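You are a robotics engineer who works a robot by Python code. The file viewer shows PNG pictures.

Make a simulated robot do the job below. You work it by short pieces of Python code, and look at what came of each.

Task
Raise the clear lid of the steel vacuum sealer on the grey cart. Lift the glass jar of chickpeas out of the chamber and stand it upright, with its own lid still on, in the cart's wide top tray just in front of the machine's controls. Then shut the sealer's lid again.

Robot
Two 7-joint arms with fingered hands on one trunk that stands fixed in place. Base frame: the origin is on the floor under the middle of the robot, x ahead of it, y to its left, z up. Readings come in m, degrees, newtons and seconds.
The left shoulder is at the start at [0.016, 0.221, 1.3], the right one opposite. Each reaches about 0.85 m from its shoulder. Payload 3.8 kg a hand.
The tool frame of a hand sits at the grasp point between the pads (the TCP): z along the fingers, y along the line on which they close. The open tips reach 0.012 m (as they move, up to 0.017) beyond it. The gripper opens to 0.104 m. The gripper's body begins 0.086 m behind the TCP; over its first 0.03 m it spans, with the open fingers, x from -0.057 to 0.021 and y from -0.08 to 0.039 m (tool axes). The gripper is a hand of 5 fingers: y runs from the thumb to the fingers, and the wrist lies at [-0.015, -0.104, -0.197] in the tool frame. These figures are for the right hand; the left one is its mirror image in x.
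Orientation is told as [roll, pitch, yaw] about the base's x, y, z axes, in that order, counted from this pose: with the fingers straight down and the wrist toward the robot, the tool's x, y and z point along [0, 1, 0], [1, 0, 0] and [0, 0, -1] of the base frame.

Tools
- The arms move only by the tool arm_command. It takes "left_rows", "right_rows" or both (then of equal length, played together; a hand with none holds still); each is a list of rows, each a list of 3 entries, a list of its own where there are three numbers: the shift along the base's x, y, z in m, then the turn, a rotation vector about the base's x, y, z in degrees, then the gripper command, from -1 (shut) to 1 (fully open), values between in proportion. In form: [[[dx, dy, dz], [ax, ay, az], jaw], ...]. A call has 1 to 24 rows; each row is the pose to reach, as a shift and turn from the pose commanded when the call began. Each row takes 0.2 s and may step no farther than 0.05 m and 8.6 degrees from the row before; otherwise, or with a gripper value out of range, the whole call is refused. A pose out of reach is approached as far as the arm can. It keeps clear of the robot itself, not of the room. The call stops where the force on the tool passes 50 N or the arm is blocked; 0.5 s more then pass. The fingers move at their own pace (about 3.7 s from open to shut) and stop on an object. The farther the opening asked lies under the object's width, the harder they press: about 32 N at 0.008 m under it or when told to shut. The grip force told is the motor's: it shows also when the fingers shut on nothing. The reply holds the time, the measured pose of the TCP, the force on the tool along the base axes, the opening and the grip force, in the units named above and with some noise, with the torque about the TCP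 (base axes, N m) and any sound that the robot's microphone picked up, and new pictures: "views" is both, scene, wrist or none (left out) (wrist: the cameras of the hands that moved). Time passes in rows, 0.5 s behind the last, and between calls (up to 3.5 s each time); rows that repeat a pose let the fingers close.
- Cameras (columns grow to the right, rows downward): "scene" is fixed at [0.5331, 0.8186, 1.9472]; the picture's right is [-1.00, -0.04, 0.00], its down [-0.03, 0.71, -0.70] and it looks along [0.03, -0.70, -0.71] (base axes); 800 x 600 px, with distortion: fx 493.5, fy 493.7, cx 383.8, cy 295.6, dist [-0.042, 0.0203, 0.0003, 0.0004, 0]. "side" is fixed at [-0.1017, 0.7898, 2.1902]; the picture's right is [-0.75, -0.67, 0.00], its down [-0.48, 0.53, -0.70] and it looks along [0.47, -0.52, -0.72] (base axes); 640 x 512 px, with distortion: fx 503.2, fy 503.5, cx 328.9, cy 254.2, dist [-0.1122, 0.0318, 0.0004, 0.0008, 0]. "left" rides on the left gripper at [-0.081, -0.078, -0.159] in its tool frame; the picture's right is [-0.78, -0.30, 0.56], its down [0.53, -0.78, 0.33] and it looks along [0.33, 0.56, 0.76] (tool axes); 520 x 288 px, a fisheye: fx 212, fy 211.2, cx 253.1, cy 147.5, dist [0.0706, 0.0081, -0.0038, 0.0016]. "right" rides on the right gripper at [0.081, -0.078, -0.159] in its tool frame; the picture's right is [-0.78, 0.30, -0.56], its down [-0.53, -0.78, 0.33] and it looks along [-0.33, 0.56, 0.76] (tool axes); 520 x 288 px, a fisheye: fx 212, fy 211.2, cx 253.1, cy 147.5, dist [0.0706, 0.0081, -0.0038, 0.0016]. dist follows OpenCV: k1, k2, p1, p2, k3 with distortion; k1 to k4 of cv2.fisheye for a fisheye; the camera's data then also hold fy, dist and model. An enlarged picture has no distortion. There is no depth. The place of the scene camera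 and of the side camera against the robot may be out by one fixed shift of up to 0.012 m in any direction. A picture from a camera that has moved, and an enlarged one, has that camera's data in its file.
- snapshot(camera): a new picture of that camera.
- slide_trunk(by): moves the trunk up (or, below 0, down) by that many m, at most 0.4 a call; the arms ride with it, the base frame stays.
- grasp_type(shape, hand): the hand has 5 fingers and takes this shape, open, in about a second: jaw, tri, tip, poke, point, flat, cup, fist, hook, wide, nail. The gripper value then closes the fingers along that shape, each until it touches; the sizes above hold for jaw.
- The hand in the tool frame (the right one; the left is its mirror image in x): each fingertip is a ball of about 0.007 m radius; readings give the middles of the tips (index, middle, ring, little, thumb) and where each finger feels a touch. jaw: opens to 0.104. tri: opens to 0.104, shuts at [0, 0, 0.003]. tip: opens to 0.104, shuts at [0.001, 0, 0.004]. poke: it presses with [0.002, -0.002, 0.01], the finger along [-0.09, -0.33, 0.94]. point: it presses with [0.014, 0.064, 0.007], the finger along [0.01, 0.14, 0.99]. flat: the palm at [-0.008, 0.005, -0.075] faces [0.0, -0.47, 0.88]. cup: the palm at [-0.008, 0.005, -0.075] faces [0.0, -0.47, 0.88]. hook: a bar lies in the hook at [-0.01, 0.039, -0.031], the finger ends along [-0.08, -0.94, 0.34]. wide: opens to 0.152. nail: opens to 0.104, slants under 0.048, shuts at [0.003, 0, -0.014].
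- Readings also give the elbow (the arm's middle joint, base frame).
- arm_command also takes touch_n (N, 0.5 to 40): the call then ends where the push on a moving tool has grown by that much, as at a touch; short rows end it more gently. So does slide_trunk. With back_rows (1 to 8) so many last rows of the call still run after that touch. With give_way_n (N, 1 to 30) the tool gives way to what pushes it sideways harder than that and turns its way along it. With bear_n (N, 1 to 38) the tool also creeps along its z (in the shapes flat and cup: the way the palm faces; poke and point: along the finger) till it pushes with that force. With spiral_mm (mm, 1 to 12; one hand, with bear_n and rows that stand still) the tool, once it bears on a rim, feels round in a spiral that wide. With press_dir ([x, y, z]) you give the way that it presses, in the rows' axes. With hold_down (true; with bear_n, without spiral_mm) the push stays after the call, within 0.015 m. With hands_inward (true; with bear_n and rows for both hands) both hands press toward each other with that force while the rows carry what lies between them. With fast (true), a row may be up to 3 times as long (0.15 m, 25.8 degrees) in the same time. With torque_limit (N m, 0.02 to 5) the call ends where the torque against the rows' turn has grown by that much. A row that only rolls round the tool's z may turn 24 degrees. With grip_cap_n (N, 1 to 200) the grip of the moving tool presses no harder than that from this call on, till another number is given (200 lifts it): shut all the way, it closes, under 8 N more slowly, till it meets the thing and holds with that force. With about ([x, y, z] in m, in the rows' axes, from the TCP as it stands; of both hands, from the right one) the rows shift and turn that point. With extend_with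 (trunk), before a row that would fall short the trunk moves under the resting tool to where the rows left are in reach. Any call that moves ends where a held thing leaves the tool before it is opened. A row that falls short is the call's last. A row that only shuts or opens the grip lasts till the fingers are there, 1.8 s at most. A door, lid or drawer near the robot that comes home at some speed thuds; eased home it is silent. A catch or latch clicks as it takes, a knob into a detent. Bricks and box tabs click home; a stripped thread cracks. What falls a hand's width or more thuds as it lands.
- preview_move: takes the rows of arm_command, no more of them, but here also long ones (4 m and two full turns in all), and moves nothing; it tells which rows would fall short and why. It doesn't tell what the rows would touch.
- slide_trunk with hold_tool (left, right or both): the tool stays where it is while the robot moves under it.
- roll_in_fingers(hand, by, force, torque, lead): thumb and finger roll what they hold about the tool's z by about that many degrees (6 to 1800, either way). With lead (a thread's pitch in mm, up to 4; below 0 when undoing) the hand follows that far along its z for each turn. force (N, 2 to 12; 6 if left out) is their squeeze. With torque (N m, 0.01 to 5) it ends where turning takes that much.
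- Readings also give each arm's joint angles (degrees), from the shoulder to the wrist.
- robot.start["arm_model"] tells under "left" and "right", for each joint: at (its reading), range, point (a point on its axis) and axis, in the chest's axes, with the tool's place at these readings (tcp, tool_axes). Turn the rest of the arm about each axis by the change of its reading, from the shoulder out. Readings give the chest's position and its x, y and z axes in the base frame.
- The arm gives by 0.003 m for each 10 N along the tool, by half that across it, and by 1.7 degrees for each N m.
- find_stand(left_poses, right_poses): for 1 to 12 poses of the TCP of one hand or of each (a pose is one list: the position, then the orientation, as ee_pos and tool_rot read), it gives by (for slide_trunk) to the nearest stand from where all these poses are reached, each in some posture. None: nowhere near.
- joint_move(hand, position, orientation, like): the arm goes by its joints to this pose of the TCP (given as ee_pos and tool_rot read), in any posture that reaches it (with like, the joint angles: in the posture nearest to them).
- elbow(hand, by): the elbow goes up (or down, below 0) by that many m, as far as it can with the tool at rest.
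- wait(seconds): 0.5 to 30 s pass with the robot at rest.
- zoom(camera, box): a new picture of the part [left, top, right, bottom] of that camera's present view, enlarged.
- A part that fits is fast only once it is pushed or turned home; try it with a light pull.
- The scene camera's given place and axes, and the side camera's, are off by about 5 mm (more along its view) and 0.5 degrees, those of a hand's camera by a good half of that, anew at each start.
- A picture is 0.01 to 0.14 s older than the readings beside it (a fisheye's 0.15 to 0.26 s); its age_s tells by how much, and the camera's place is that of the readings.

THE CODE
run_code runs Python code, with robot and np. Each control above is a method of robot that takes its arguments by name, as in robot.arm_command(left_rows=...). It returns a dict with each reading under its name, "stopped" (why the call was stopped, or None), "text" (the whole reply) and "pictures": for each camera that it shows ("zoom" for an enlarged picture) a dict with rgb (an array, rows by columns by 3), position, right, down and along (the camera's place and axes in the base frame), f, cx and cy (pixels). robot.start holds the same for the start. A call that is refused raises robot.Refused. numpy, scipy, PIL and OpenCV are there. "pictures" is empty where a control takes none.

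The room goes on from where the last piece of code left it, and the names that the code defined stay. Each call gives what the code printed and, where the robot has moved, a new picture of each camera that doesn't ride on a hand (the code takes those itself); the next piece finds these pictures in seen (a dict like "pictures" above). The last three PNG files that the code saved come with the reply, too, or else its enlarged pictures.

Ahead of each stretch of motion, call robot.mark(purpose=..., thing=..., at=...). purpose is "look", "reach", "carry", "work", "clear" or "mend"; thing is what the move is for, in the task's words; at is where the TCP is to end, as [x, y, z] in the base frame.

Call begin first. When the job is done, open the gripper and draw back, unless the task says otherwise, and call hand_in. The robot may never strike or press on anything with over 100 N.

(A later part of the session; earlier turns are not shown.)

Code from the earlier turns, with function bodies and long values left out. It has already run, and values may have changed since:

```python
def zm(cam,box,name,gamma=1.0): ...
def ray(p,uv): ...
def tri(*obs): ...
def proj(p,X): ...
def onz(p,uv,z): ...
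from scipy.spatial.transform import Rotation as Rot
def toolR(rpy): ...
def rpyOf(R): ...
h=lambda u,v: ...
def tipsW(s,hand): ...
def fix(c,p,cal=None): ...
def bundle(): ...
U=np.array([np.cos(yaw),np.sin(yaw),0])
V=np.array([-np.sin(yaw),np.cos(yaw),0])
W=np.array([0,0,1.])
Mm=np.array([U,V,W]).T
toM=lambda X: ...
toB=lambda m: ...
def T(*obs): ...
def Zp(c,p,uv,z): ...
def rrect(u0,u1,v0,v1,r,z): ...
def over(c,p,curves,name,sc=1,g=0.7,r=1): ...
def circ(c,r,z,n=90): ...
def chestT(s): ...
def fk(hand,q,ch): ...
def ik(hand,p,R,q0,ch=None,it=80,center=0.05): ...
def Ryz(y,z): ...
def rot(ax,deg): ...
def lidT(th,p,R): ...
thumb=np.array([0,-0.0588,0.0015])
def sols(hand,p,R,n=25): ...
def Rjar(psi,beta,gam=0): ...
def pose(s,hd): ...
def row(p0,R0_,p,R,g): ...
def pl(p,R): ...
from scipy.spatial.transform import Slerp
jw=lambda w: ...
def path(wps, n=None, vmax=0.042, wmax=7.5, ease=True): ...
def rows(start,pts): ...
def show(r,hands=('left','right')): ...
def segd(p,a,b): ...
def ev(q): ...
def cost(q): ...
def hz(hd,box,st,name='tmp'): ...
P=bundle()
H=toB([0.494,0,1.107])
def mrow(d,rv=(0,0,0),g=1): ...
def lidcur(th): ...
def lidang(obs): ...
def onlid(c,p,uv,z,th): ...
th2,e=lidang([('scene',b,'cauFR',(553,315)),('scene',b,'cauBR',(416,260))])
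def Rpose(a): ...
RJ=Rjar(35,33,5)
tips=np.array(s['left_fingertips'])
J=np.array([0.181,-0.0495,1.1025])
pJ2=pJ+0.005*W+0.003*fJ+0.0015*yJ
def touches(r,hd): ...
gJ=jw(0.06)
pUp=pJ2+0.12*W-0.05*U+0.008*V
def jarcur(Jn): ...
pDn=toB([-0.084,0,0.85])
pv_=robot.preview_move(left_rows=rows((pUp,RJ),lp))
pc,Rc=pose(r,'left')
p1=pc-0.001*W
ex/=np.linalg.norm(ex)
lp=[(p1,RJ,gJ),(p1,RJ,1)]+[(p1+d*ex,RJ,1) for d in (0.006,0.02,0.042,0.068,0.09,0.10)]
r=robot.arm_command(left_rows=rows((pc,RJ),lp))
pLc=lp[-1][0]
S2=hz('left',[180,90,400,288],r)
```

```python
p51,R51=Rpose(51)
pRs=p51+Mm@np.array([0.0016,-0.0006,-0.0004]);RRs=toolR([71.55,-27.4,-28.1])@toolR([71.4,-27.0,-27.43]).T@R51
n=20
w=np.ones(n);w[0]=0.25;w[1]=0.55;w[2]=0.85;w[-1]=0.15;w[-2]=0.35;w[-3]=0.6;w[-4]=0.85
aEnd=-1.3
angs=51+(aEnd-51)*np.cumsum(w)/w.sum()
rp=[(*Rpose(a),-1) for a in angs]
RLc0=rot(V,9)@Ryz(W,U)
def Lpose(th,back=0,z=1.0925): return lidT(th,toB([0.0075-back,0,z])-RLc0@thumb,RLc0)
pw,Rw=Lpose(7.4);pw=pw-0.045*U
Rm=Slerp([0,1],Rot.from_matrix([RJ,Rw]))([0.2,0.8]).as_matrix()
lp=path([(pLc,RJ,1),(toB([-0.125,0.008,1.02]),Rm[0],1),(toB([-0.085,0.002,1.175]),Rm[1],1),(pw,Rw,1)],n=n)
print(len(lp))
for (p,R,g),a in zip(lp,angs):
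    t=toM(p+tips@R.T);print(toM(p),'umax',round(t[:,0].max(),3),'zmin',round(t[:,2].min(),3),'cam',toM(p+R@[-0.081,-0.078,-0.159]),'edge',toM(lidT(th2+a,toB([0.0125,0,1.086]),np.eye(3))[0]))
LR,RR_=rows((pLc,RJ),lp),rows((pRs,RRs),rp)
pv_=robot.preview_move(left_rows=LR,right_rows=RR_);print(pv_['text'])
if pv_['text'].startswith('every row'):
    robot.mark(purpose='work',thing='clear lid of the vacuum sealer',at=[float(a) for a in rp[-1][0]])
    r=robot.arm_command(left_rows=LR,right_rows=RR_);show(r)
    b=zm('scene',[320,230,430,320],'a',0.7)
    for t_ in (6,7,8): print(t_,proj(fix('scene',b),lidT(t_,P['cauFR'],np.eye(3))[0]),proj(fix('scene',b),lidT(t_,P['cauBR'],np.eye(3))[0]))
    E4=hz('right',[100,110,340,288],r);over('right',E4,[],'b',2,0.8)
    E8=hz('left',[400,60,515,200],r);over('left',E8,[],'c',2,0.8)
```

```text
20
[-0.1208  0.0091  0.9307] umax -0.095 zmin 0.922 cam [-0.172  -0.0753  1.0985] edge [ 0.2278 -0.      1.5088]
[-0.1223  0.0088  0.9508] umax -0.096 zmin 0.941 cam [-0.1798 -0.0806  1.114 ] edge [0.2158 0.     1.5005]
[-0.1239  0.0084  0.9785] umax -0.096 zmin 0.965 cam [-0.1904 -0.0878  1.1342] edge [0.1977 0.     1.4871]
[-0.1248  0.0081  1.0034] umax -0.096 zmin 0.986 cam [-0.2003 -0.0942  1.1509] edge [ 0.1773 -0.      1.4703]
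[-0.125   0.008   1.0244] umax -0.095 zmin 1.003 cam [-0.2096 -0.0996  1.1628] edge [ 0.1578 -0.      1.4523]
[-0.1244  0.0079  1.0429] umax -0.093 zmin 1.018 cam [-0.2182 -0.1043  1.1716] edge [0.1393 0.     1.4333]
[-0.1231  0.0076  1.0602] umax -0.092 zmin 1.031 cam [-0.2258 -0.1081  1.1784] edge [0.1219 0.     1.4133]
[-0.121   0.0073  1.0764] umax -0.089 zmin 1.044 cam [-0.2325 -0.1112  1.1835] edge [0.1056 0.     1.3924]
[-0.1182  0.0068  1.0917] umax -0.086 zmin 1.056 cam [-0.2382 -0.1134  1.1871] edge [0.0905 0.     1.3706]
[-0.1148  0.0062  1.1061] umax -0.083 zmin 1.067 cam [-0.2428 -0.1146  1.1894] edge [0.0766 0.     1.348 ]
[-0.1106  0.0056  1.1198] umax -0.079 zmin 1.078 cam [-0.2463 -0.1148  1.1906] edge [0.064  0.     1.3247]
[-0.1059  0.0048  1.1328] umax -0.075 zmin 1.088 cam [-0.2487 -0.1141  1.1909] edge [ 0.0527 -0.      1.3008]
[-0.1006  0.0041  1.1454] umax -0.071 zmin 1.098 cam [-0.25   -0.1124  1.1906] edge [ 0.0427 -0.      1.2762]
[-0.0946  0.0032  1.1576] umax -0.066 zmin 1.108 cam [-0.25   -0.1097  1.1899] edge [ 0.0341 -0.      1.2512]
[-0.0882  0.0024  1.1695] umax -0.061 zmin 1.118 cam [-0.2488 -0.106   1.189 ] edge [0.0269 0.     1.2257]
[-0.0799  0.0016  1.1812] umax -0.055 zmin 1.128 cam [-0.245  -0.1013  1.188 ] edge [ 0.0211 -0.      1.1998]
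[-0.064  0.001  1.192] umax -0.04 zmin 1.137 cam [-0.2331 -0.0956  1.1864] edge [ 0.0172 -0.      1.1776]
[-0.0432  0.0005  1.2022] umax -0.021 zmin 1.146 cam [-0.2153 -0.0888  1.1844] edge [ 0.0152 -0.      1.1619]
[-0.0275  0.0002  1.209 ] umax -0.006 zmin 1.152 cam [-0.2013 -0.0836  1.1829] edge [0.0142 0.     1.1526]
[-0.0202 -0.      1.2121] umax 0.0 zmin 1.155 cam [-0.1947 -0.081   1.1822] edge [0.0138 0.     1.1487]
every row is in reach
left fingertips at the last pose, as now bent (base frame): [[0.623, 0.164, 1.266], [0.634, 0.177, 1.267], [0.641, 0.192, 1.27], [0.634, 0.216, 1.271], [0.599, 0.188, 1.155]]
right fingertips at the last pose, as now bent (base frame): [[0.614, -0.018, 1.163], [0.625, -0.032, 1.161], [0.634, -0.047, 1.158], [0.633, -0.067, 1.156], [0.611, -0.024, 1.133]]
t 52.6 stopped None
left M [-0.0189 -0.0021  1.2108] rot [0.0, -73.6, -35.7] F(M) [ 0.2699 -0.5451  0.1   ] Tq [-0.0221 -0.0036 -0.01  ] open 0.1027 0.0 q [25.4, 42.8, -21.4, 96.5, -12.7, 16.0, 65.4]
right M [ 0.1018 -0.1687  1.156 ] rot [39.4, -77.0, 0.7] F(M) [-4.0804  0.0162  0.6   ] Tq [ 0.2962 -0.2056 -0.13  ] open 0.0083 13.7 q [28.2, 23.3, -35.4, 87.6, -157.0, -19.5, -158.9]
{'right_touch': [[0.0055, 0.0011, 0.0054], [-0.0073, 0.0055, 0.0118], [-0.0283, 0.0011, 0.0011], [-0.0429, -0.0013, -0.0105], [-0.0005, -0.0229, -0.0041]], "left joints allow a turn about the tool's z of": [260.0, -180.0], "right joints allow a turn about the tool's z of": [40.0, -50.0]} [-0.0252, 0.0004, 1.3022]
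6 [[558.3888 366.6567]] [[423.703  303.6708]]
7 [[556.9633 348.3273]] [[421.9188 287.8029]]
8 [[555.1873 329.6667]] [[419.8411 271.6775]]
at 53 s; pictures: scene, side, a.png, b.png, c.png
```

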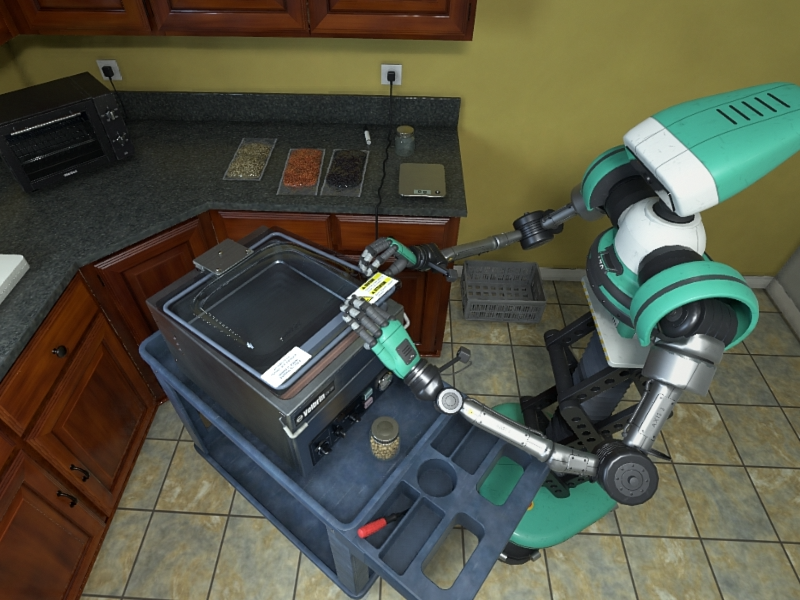

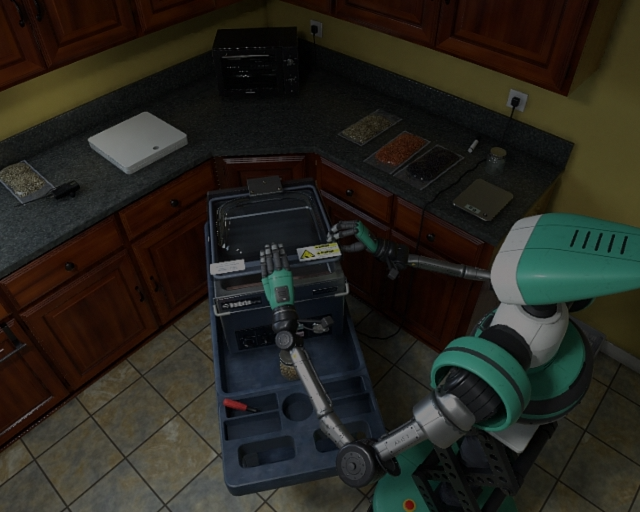

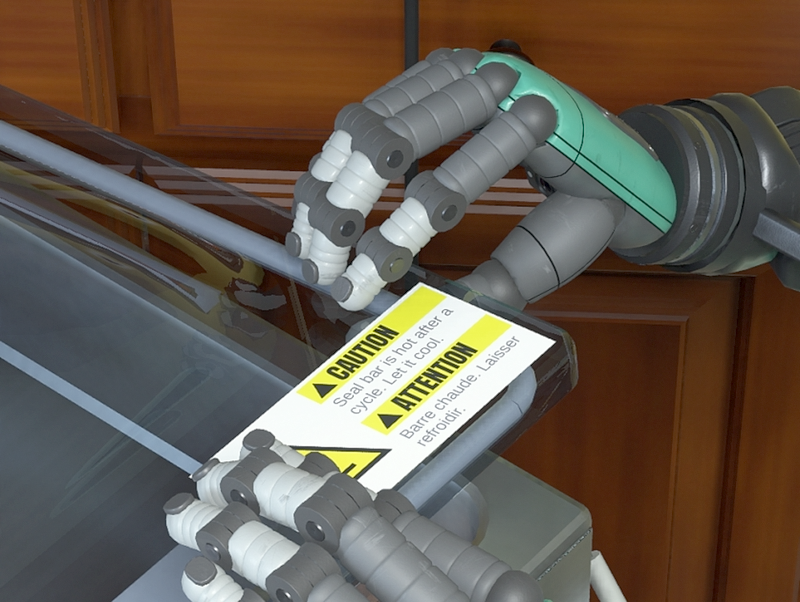

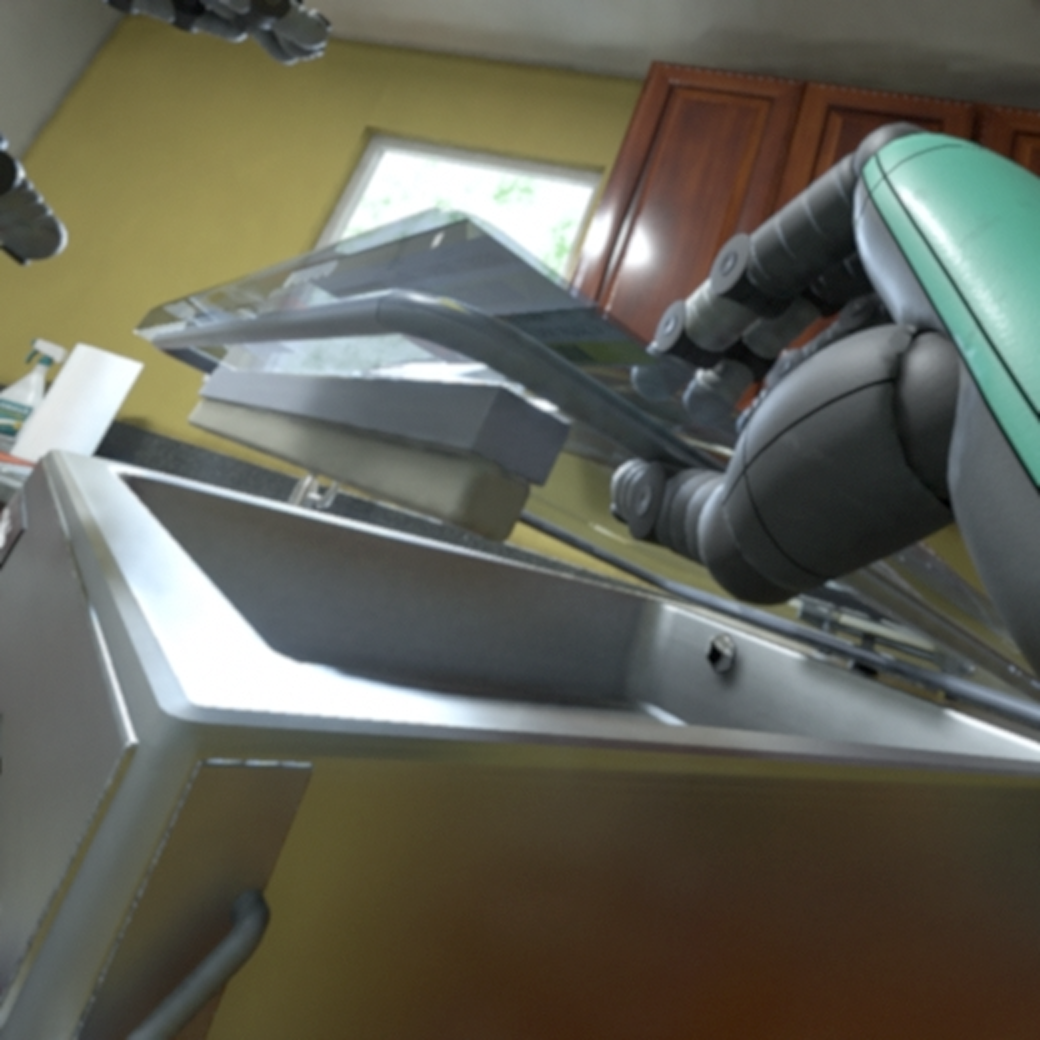

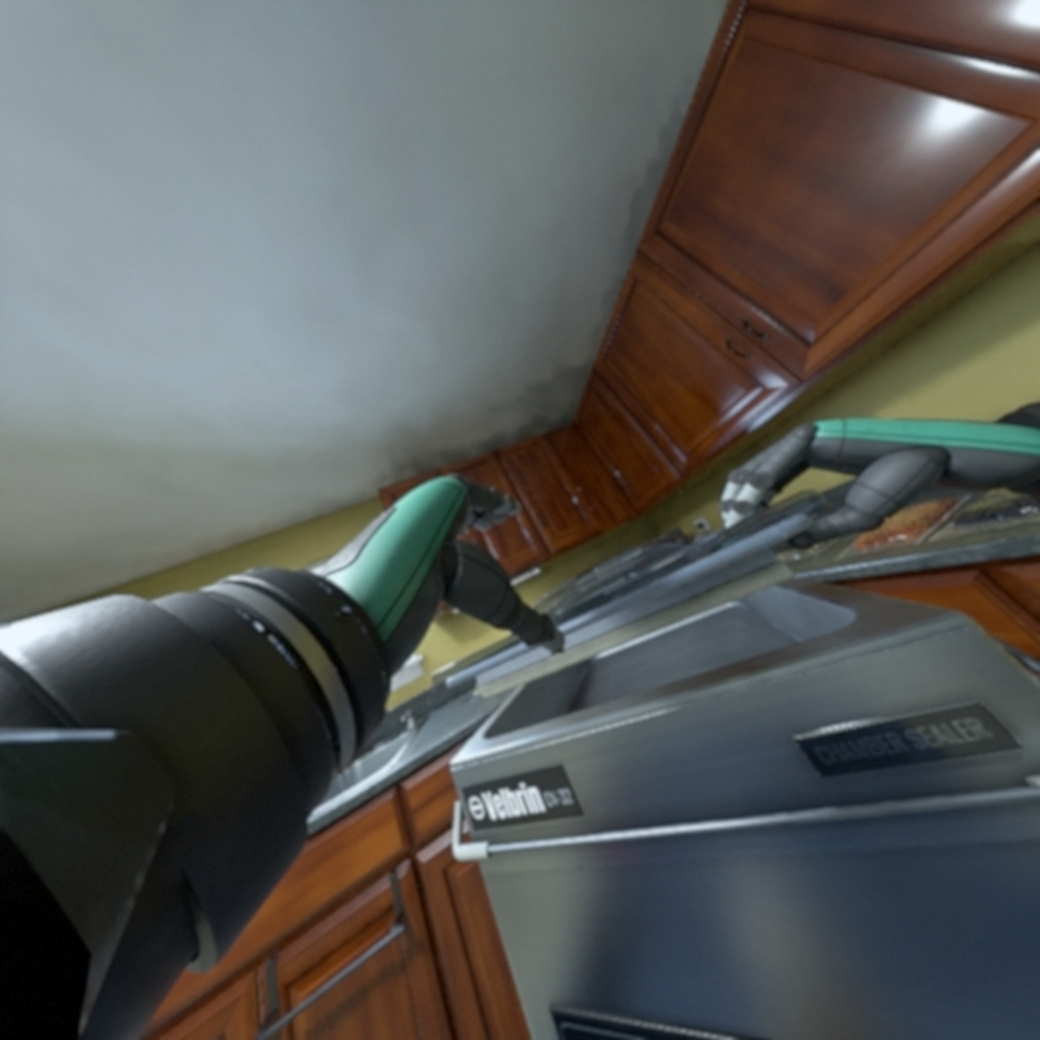

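```python
th3,e=lidang([('scene',b,'cauFR',(556,342)),('scene',b,'cauBR',(420,283))]);print(th3,e)
print(toM(lidT(-th3,tipsW(r,'left')[4]+0.044*U,np.eye(3))[0]))
robot.mark(purpose='reach',thing='clear lid of the vacuum sealer',at=[float(a) for a in pw+0.049*U])
r=robot.arm_command(left_rows=[mrow([u,0,z]) for u,z in [(0.011,0.0005),(0.025,0.001),(0.036,0.001),(0.043,0.001),(0.047,0.0007),(0.0505,0.0004)]])
show(r);print(toM(lidT(-th3,tipsW(r,'left')[4],np.eye(3))[0]),r['left_fingertips'][4])
E7=hz('right',[105,140,175,210],r);over('right',E7,[],'c',1.5,0.7)
```

```text
7.328730410451301 1.434167219698087
[ 0.0092 -0.0017  1.0907]
t 54.3 stopped None
left M [ 0.0285 -0.0015  1.2138] rot [0.0, -73.2, -35.6] F(M) [-6.2836 -1.2029  1.5   ] Tq [-0.0623  0.4112  0.    ] open 0.1027 0.0 q [35.2, 37.6, -28.4, 87.8, -14.4, 15.5, 65.4]
right M [ 0.1016 -0.1656  1.1535] rot [38.8, -77.2, 1.4] F(M) [-1.283   0.9241 -3.    ] Tq [ 0.2426 -0.1826 -0.05  ] open 0.0089 14.1 q [28.4, 23.4, -35.6, 87.4, -157.1, -19.6, -158.7]
{'left_touch': [None, None, None, None, [-0.0003, -0.0612, 0.0061]], 'right_touch': [[0.0058, 0.0004, 0.0057], [-0.0082, 0.0035, 0.0096], [-0.0277, 0.0005, 0.0011], [-0.0428, -0.0015, -0.012], [-0.0003, -0.0219, -0.0048]], "left joints allow a turn about the tool's z of": [260.0, -280.0]} [-0.025, 0.0011, 1.3016]
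[ 0.009  -0.0012  1.0921] [0.0003, -0.0622, 0.0006]
at 54 s; pictures: scene, side, c.png
```

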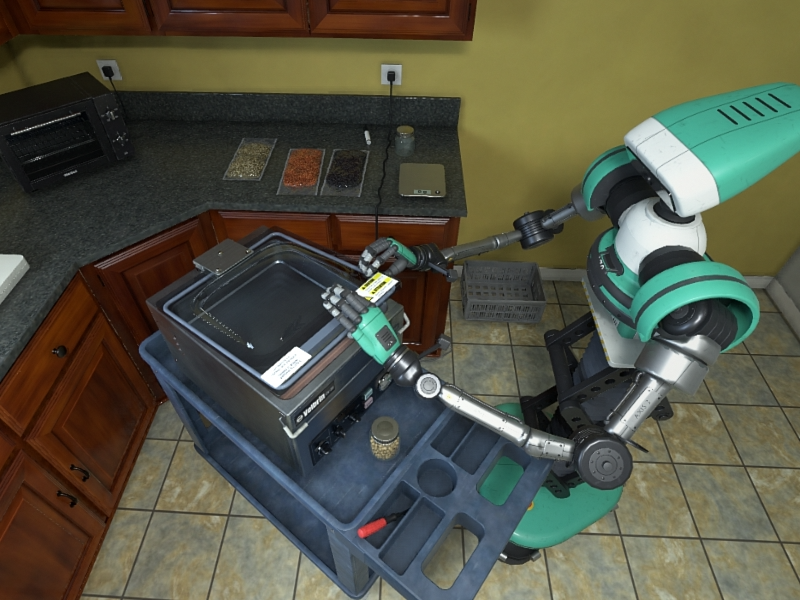

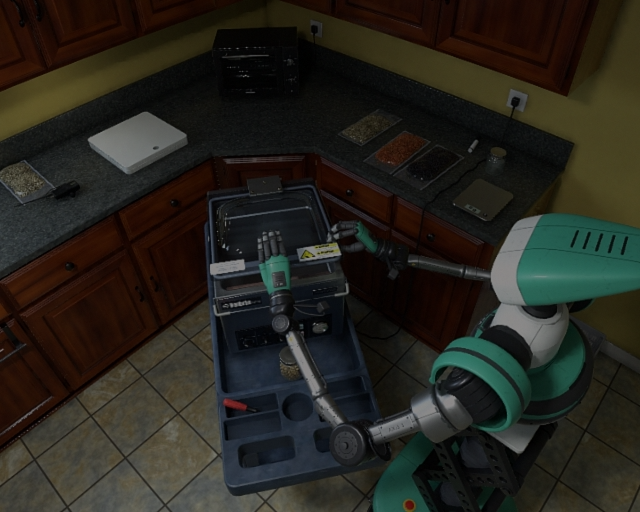

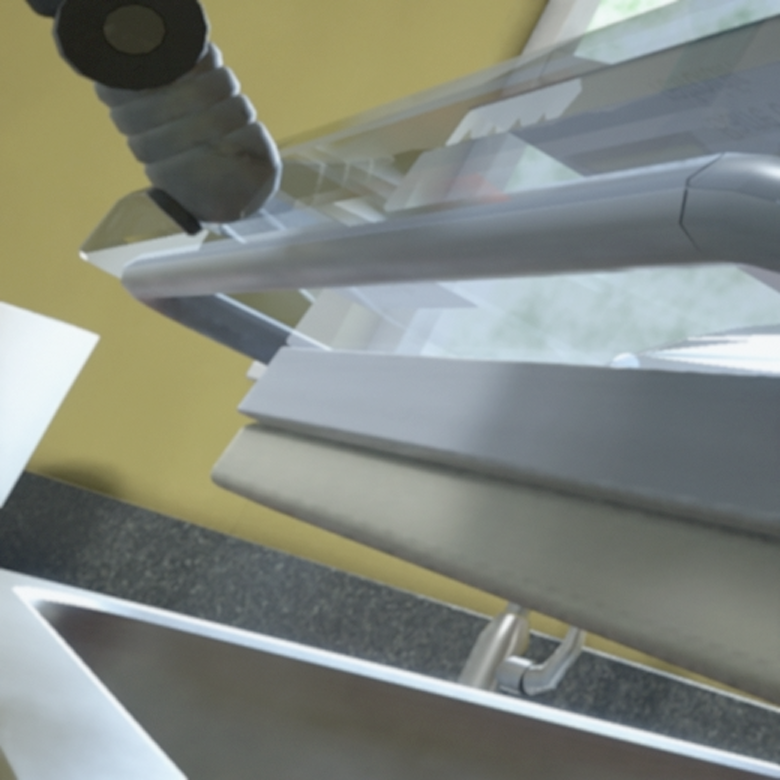

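```python
pc,Rc=pose(r,'right')
dirO=-(rot(W,-15)@V)
g=jw(0.044)
rp=[(pc,Rc,-1),(pc,Rc,g)]+[(pc+d*dirO,Rc,g) for d in (0.008,0.025,0.05,0.075,0.09)]
lrows=[mrow([0.0035,0,-0.0004])]*len(rp)
RR_=rows((pc,Rc),rp)
pv_=robot.preview_move(left_rows=lrows,right_rows=RR_);print(pv_['text'])
if pv_['text'].startswith('every row'):
    robot.mark(purpose='clear',thing='clear lid of the vacuum sealer',at=[float(a) for a in rp[-1][0]])
    r=robot.arm_command(left_rows=lrows,right_rows=RR_);show(r)
    print(toM(tipsW(r,'left')[4]),r['left_fingertips'][4]);print(toM(tipsW(r,'right')))
    b=zm('scene',[320,230,430,320],'a',0.7)
    E7=hz('right',[105,130,205,230],r);over('right',E7,[],'c',1.5,0.7)
```

```text
every row is in reach
left fingertips at the last pose, as now bent (base frame): [[0.667, 0.132, 1.266], [0.678, 0.145, 1.267], [0.685, 0.161, 1.27], [0.678, 0.184, 1.271], [0.642, 0.158, 1.152]]
right fingertips at the last pose, as now bent (base frame): [[0.544, -0.076, 1.161], [0.554, -0.089, 1.16], [0.563, -0.104, 1.158], [0.563, -0.123, 1.156], [0.54, -0.081, 1.131]]
t 57.9 stopped None
left M [ 0.0293 -0.002   1.212 ] rot [-0.2, -72.5, -35.4] F(M) [-12.4899  -1.487    0.2   ] Tq [-0.0964  0.7319  0.02  ] open 0.0948 0.0 q [35.8, 38.1, -29.2, 87.7, -14.4, 14.9, 65.9]
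right M [ 0.0813 -0.2542  1.1549] rot [38.4, -76.6, 2.0] F(M) [-0.0585  0.0811 -1.1   ] Tq [-0.0104 -0.0198 -0.02  ] open 0.0443 0.0 q [13.7, 35.6, -27.8, 104.7, -154.0, -19.0, -158.1]
{'left_touch': [None, None, None, None, [-0.0001, -0.0587, 0.0063]], "left joints allow a turn about the tool's z of": [260.0, -280.0], "right joints allow a turn about the tool's z of": [40.0, -50.0]} [-0.0269, 0.0008, 1.3018]
[ 0.0118 -0.0021  1.1549] [0.0, -0.0597, 0.0005]
[[ 0.0822 -0.2447  1.1833]
 [ 0.0983 -0.2489  1.1809]
 [ 0.1133 -0.2559  1.1787]
 [ 0.1249 -0.2718  1.1822]
 [ 0.0761 -0.2553  1.1245]]
at 59 s; pictures: scene, side, a.png, c.png
```

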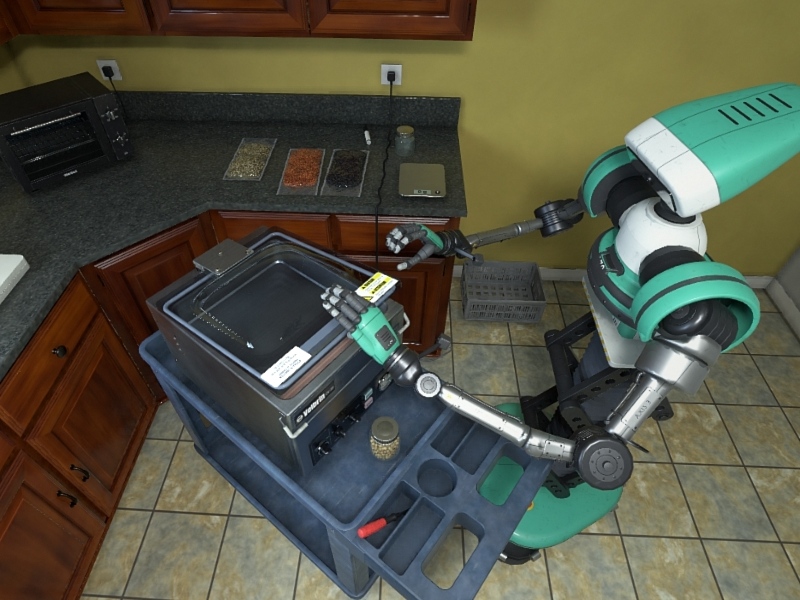

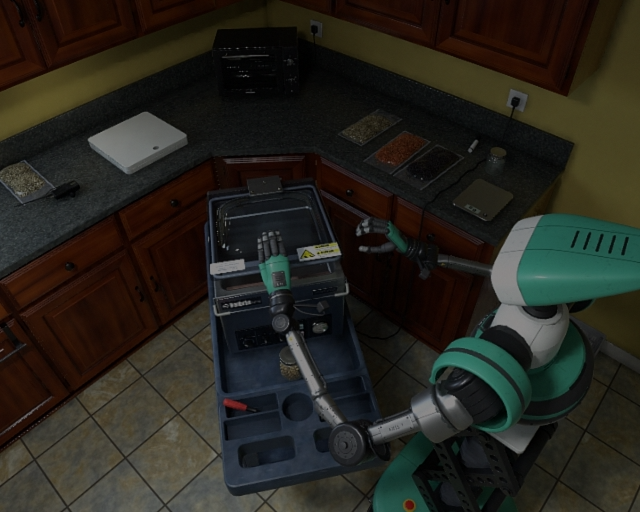

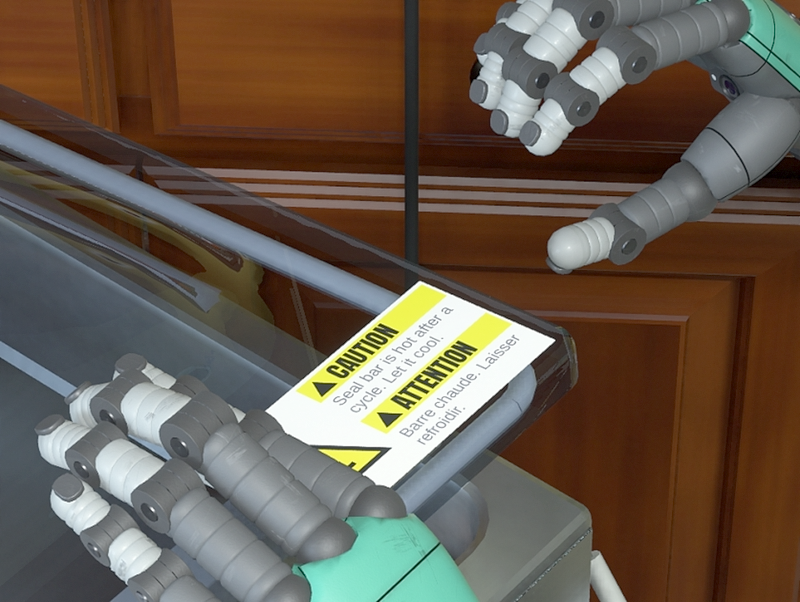

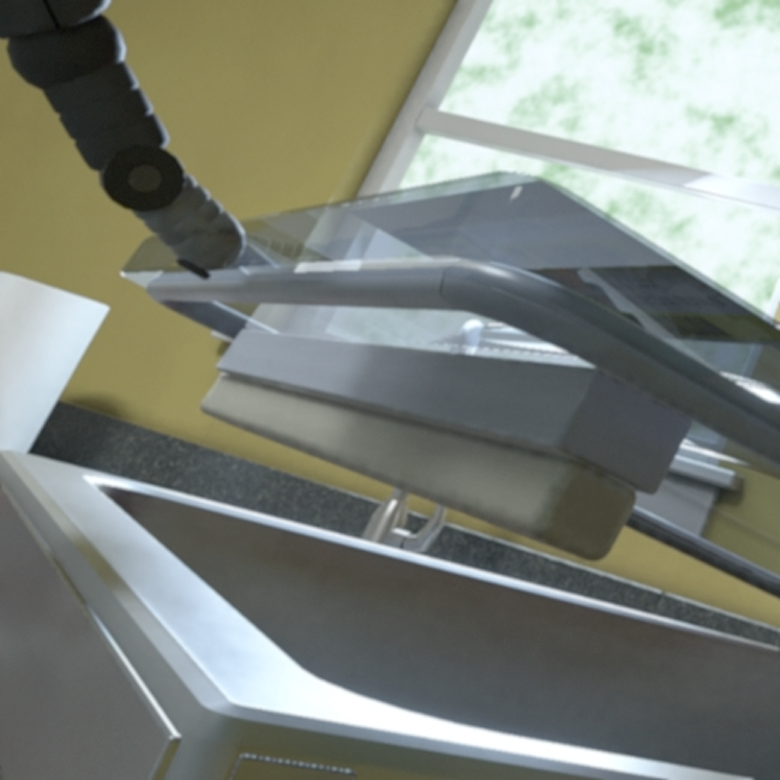

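```python
pc,Rc=pose(r,'left')
lp=[(*lidT(-a,pc,Rc),1) for a in (0.4,1.2,2.2,3.2,4.2,5.1,5.8,6.4,6.85,7.2,7.45)]
robot.mark(purpose='work',thing='clear lid of the vacuum sealer',at=[float(a) for a in lp[-1][0]])
r=robot.arm_command(left_rows=rows((pc,Rc),lp));show(r)
print(toM(tipsW(r,'left')[4]),r['left_fingertips'][4])
b=zm('scene',[375,285,415,320],'a',0.7)
E7=hz('right',[95,160,215,280],r);over('right',E7,[],'c',1.5,0.7)
```

```text
t 61.1 stopped None
left M [ 0.0196 -0.0024  1.1516] rot [-0.3, -79.5, -35.1] F(M) [-12.2918  -1.5908  -1.7   ] Tq [-0.0639  0.7553  0.02  ] open 0.0942 0.0 q [26.2, 25.9, -18.2, 79.1, -16.1, 30.3, 54.1]
right M [ 0.0811 -0.2542  1.1554] rot [38.4, -76.8, 2.0] F(M) [ 0.0944 -0.3018  0.    ] Tq [ 0.0162  0.0117 -0.01  ] open 0.0443 0.1 q [13.7, 35.6, -27.8, 104.9, -153.9, -18.9, -158.1]
{'left_touch': [None, None, None, None, [0.0002, -0.0604, 0.0053]], "left joints allow a turn about the tool's z of": [240.0, -80.0]} [-0.0269, 0.0008, 1.3014]
[ 0.0082 -0.0019  1.0912] [0.0007, -0.0615, -0.0002]
at 62 s; pictures: scene, side, a.png, c.png
```

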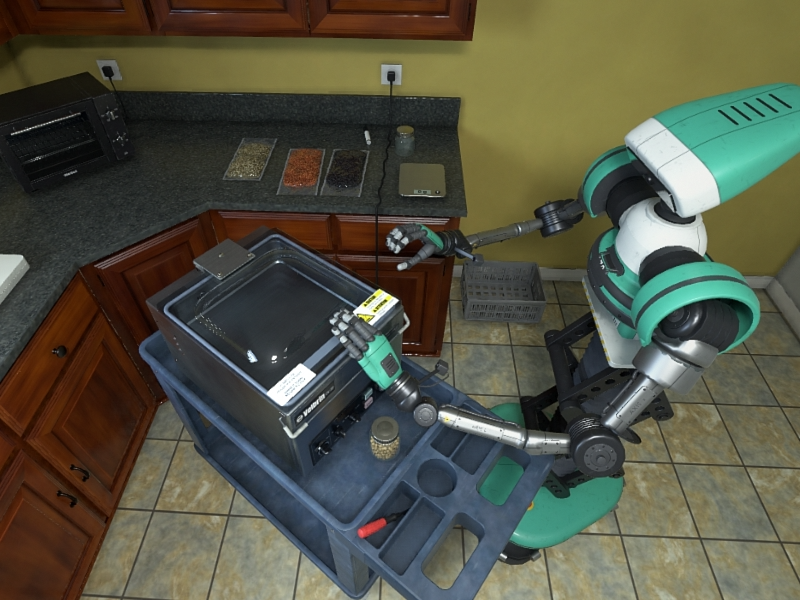

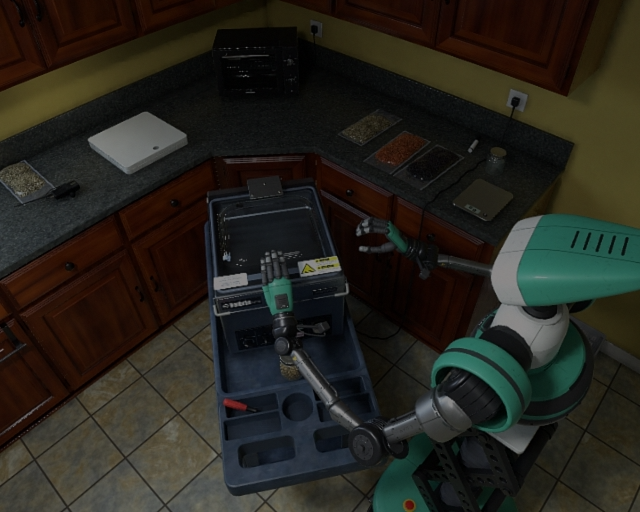

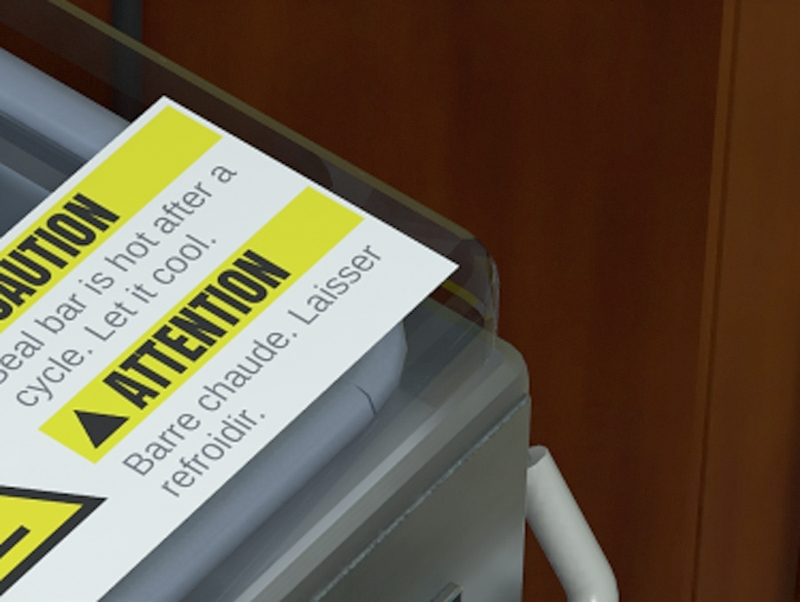

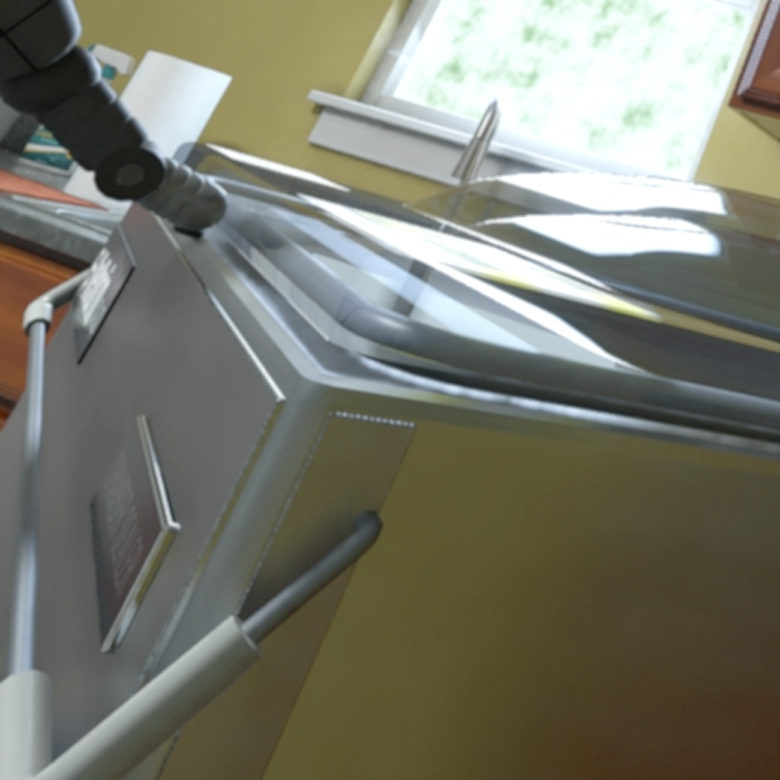

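```python
pc,Rc=pose(r,'left')
ds=[0.005,0.014,0.03,0.05,0.07,0.088,0.10,0.108,0.112]
lrows=[mrow([-d,0.15*max(0,d-0.014),0.4*max(0,d-0.014)]) for d in ds]
rrows=[mrow([-0.35*d,-0.5*d,0.2*d],g=1) for d in ds]
pv_=robot.preview_move(left_rows=lrows,right_rows=rrows);print(pv_['text'])
if pv_['text'].startswith('every row'):
    robot.mark(purpose='clear',thing='clear lid of the vacuum sealer',at=[float(a) for a in pc+np.array(lrows[-1][0])])
    r=robot.arm_command(left_rows=lrows,right_rows=rrows);show(r)
    b=zm('scene',[375,285,415,320],'a',0.7)
    S1=zm('scene',[280,340,560,600],'b',0.7)
    S2=zm('side',[225,305,365,405],'c',0.5)
```

```text
every row is in reach
left fingertips at the last pose, as now bent (base frame): [[0.571, 0.219, 1.246], [0.582, 0.232, 1.248], [0.589, 0.248, 1.249], [0.582, 0.272, 1.248], [0.557, 0.237, 1.131]]
right fingertips at the last pose, as now bent (base frame): [[0.485, -0.098, 1.207], [0.496, -0.111, 1.204], [0.504, -0.126, 1.202], [0.504, -0.145, 1.205], [0.474, -0.104, 1.148]]
t 66.8 stopped None
left M [-0.0851  0.0138  1.1895] rot [1.4, -81.1, -36.9] F(M) [-0.2114  0.464   0.4   ] Tq [ 0.0315 -0.0266 -0.03  ] open 0.0979 0.1 q [9.6, 39.3, -6.0, 98.1, -10.0, 29.8, 59.0]
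right M [ 0.039  -0.3115  1.1785] rot [38.6, -76.8, 1.6] F(M) [-0.3338 -0.7339  0.    ] Tq [-0.0383 -0.0153 -0.04  ] open 0.0956 0.0 q [-1.8, 40.8, -17.0, 121.3, -151.4, -15.7, -160.1]
{"left joints allow a turn about the tool's z of": [240.0, -210.0], "right joints allow a turn about the tool's z of": [40.0, -50.0]} [-0.0238, -0.0014, 1.3004]
at 68 s; pictures: scene, side, a.png, b.png, c.png
```

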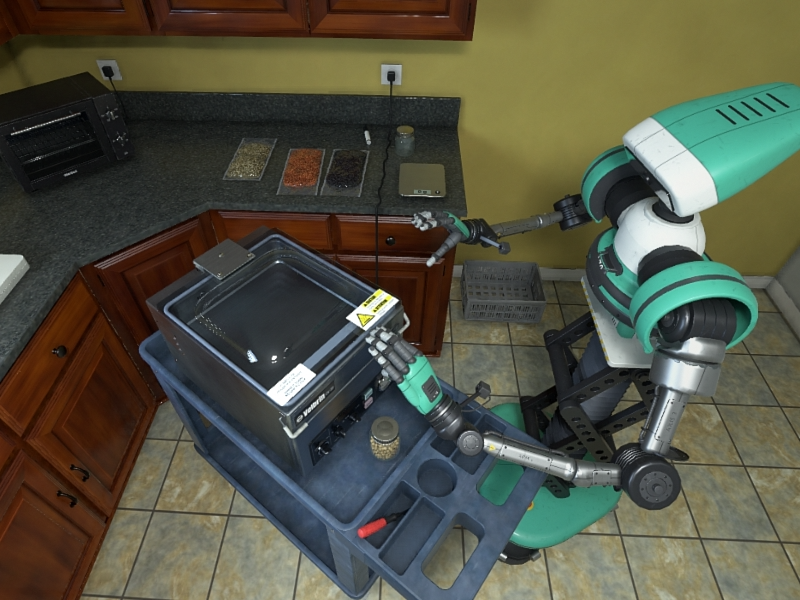

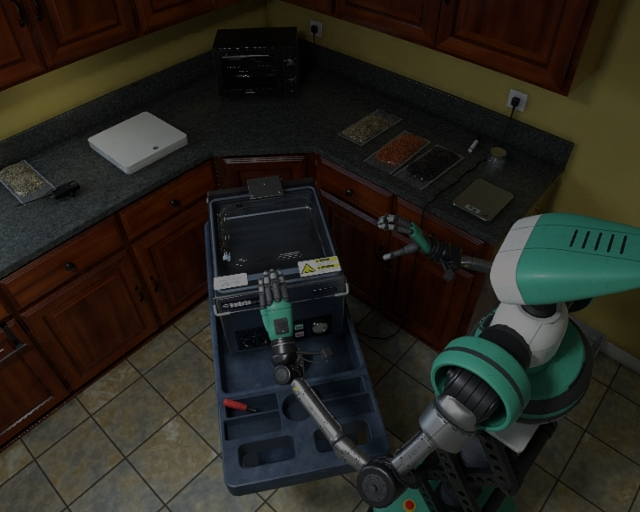

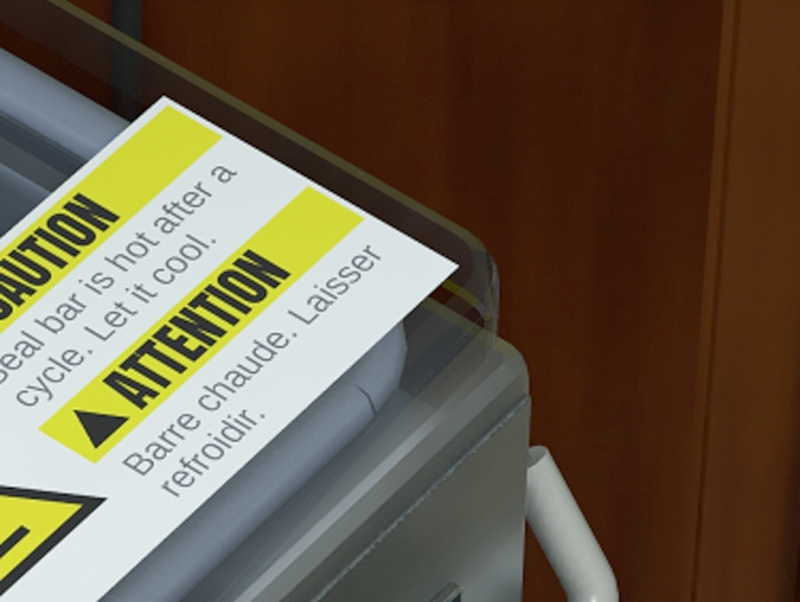

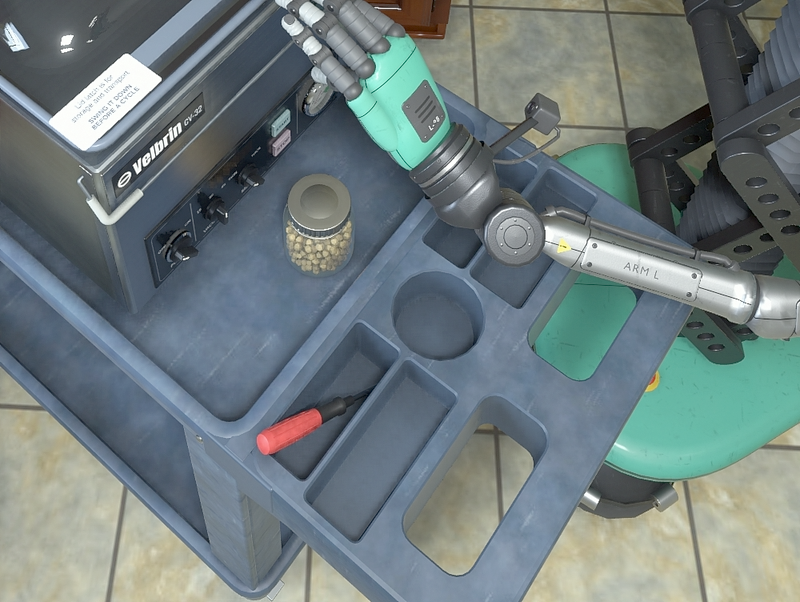

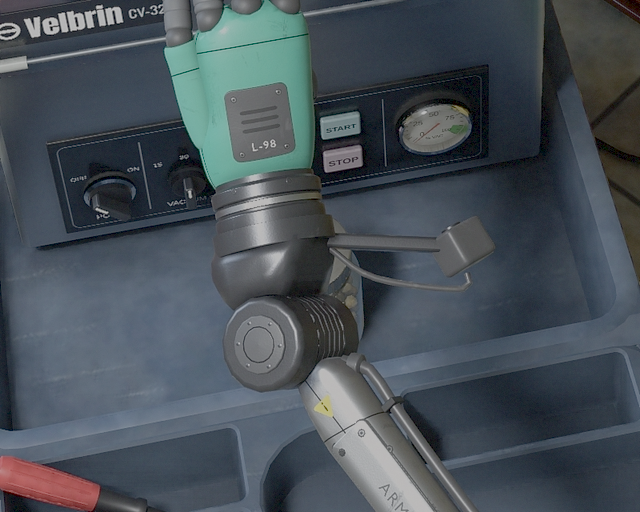

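Request:
hand_in()

```text
Handed in.
```

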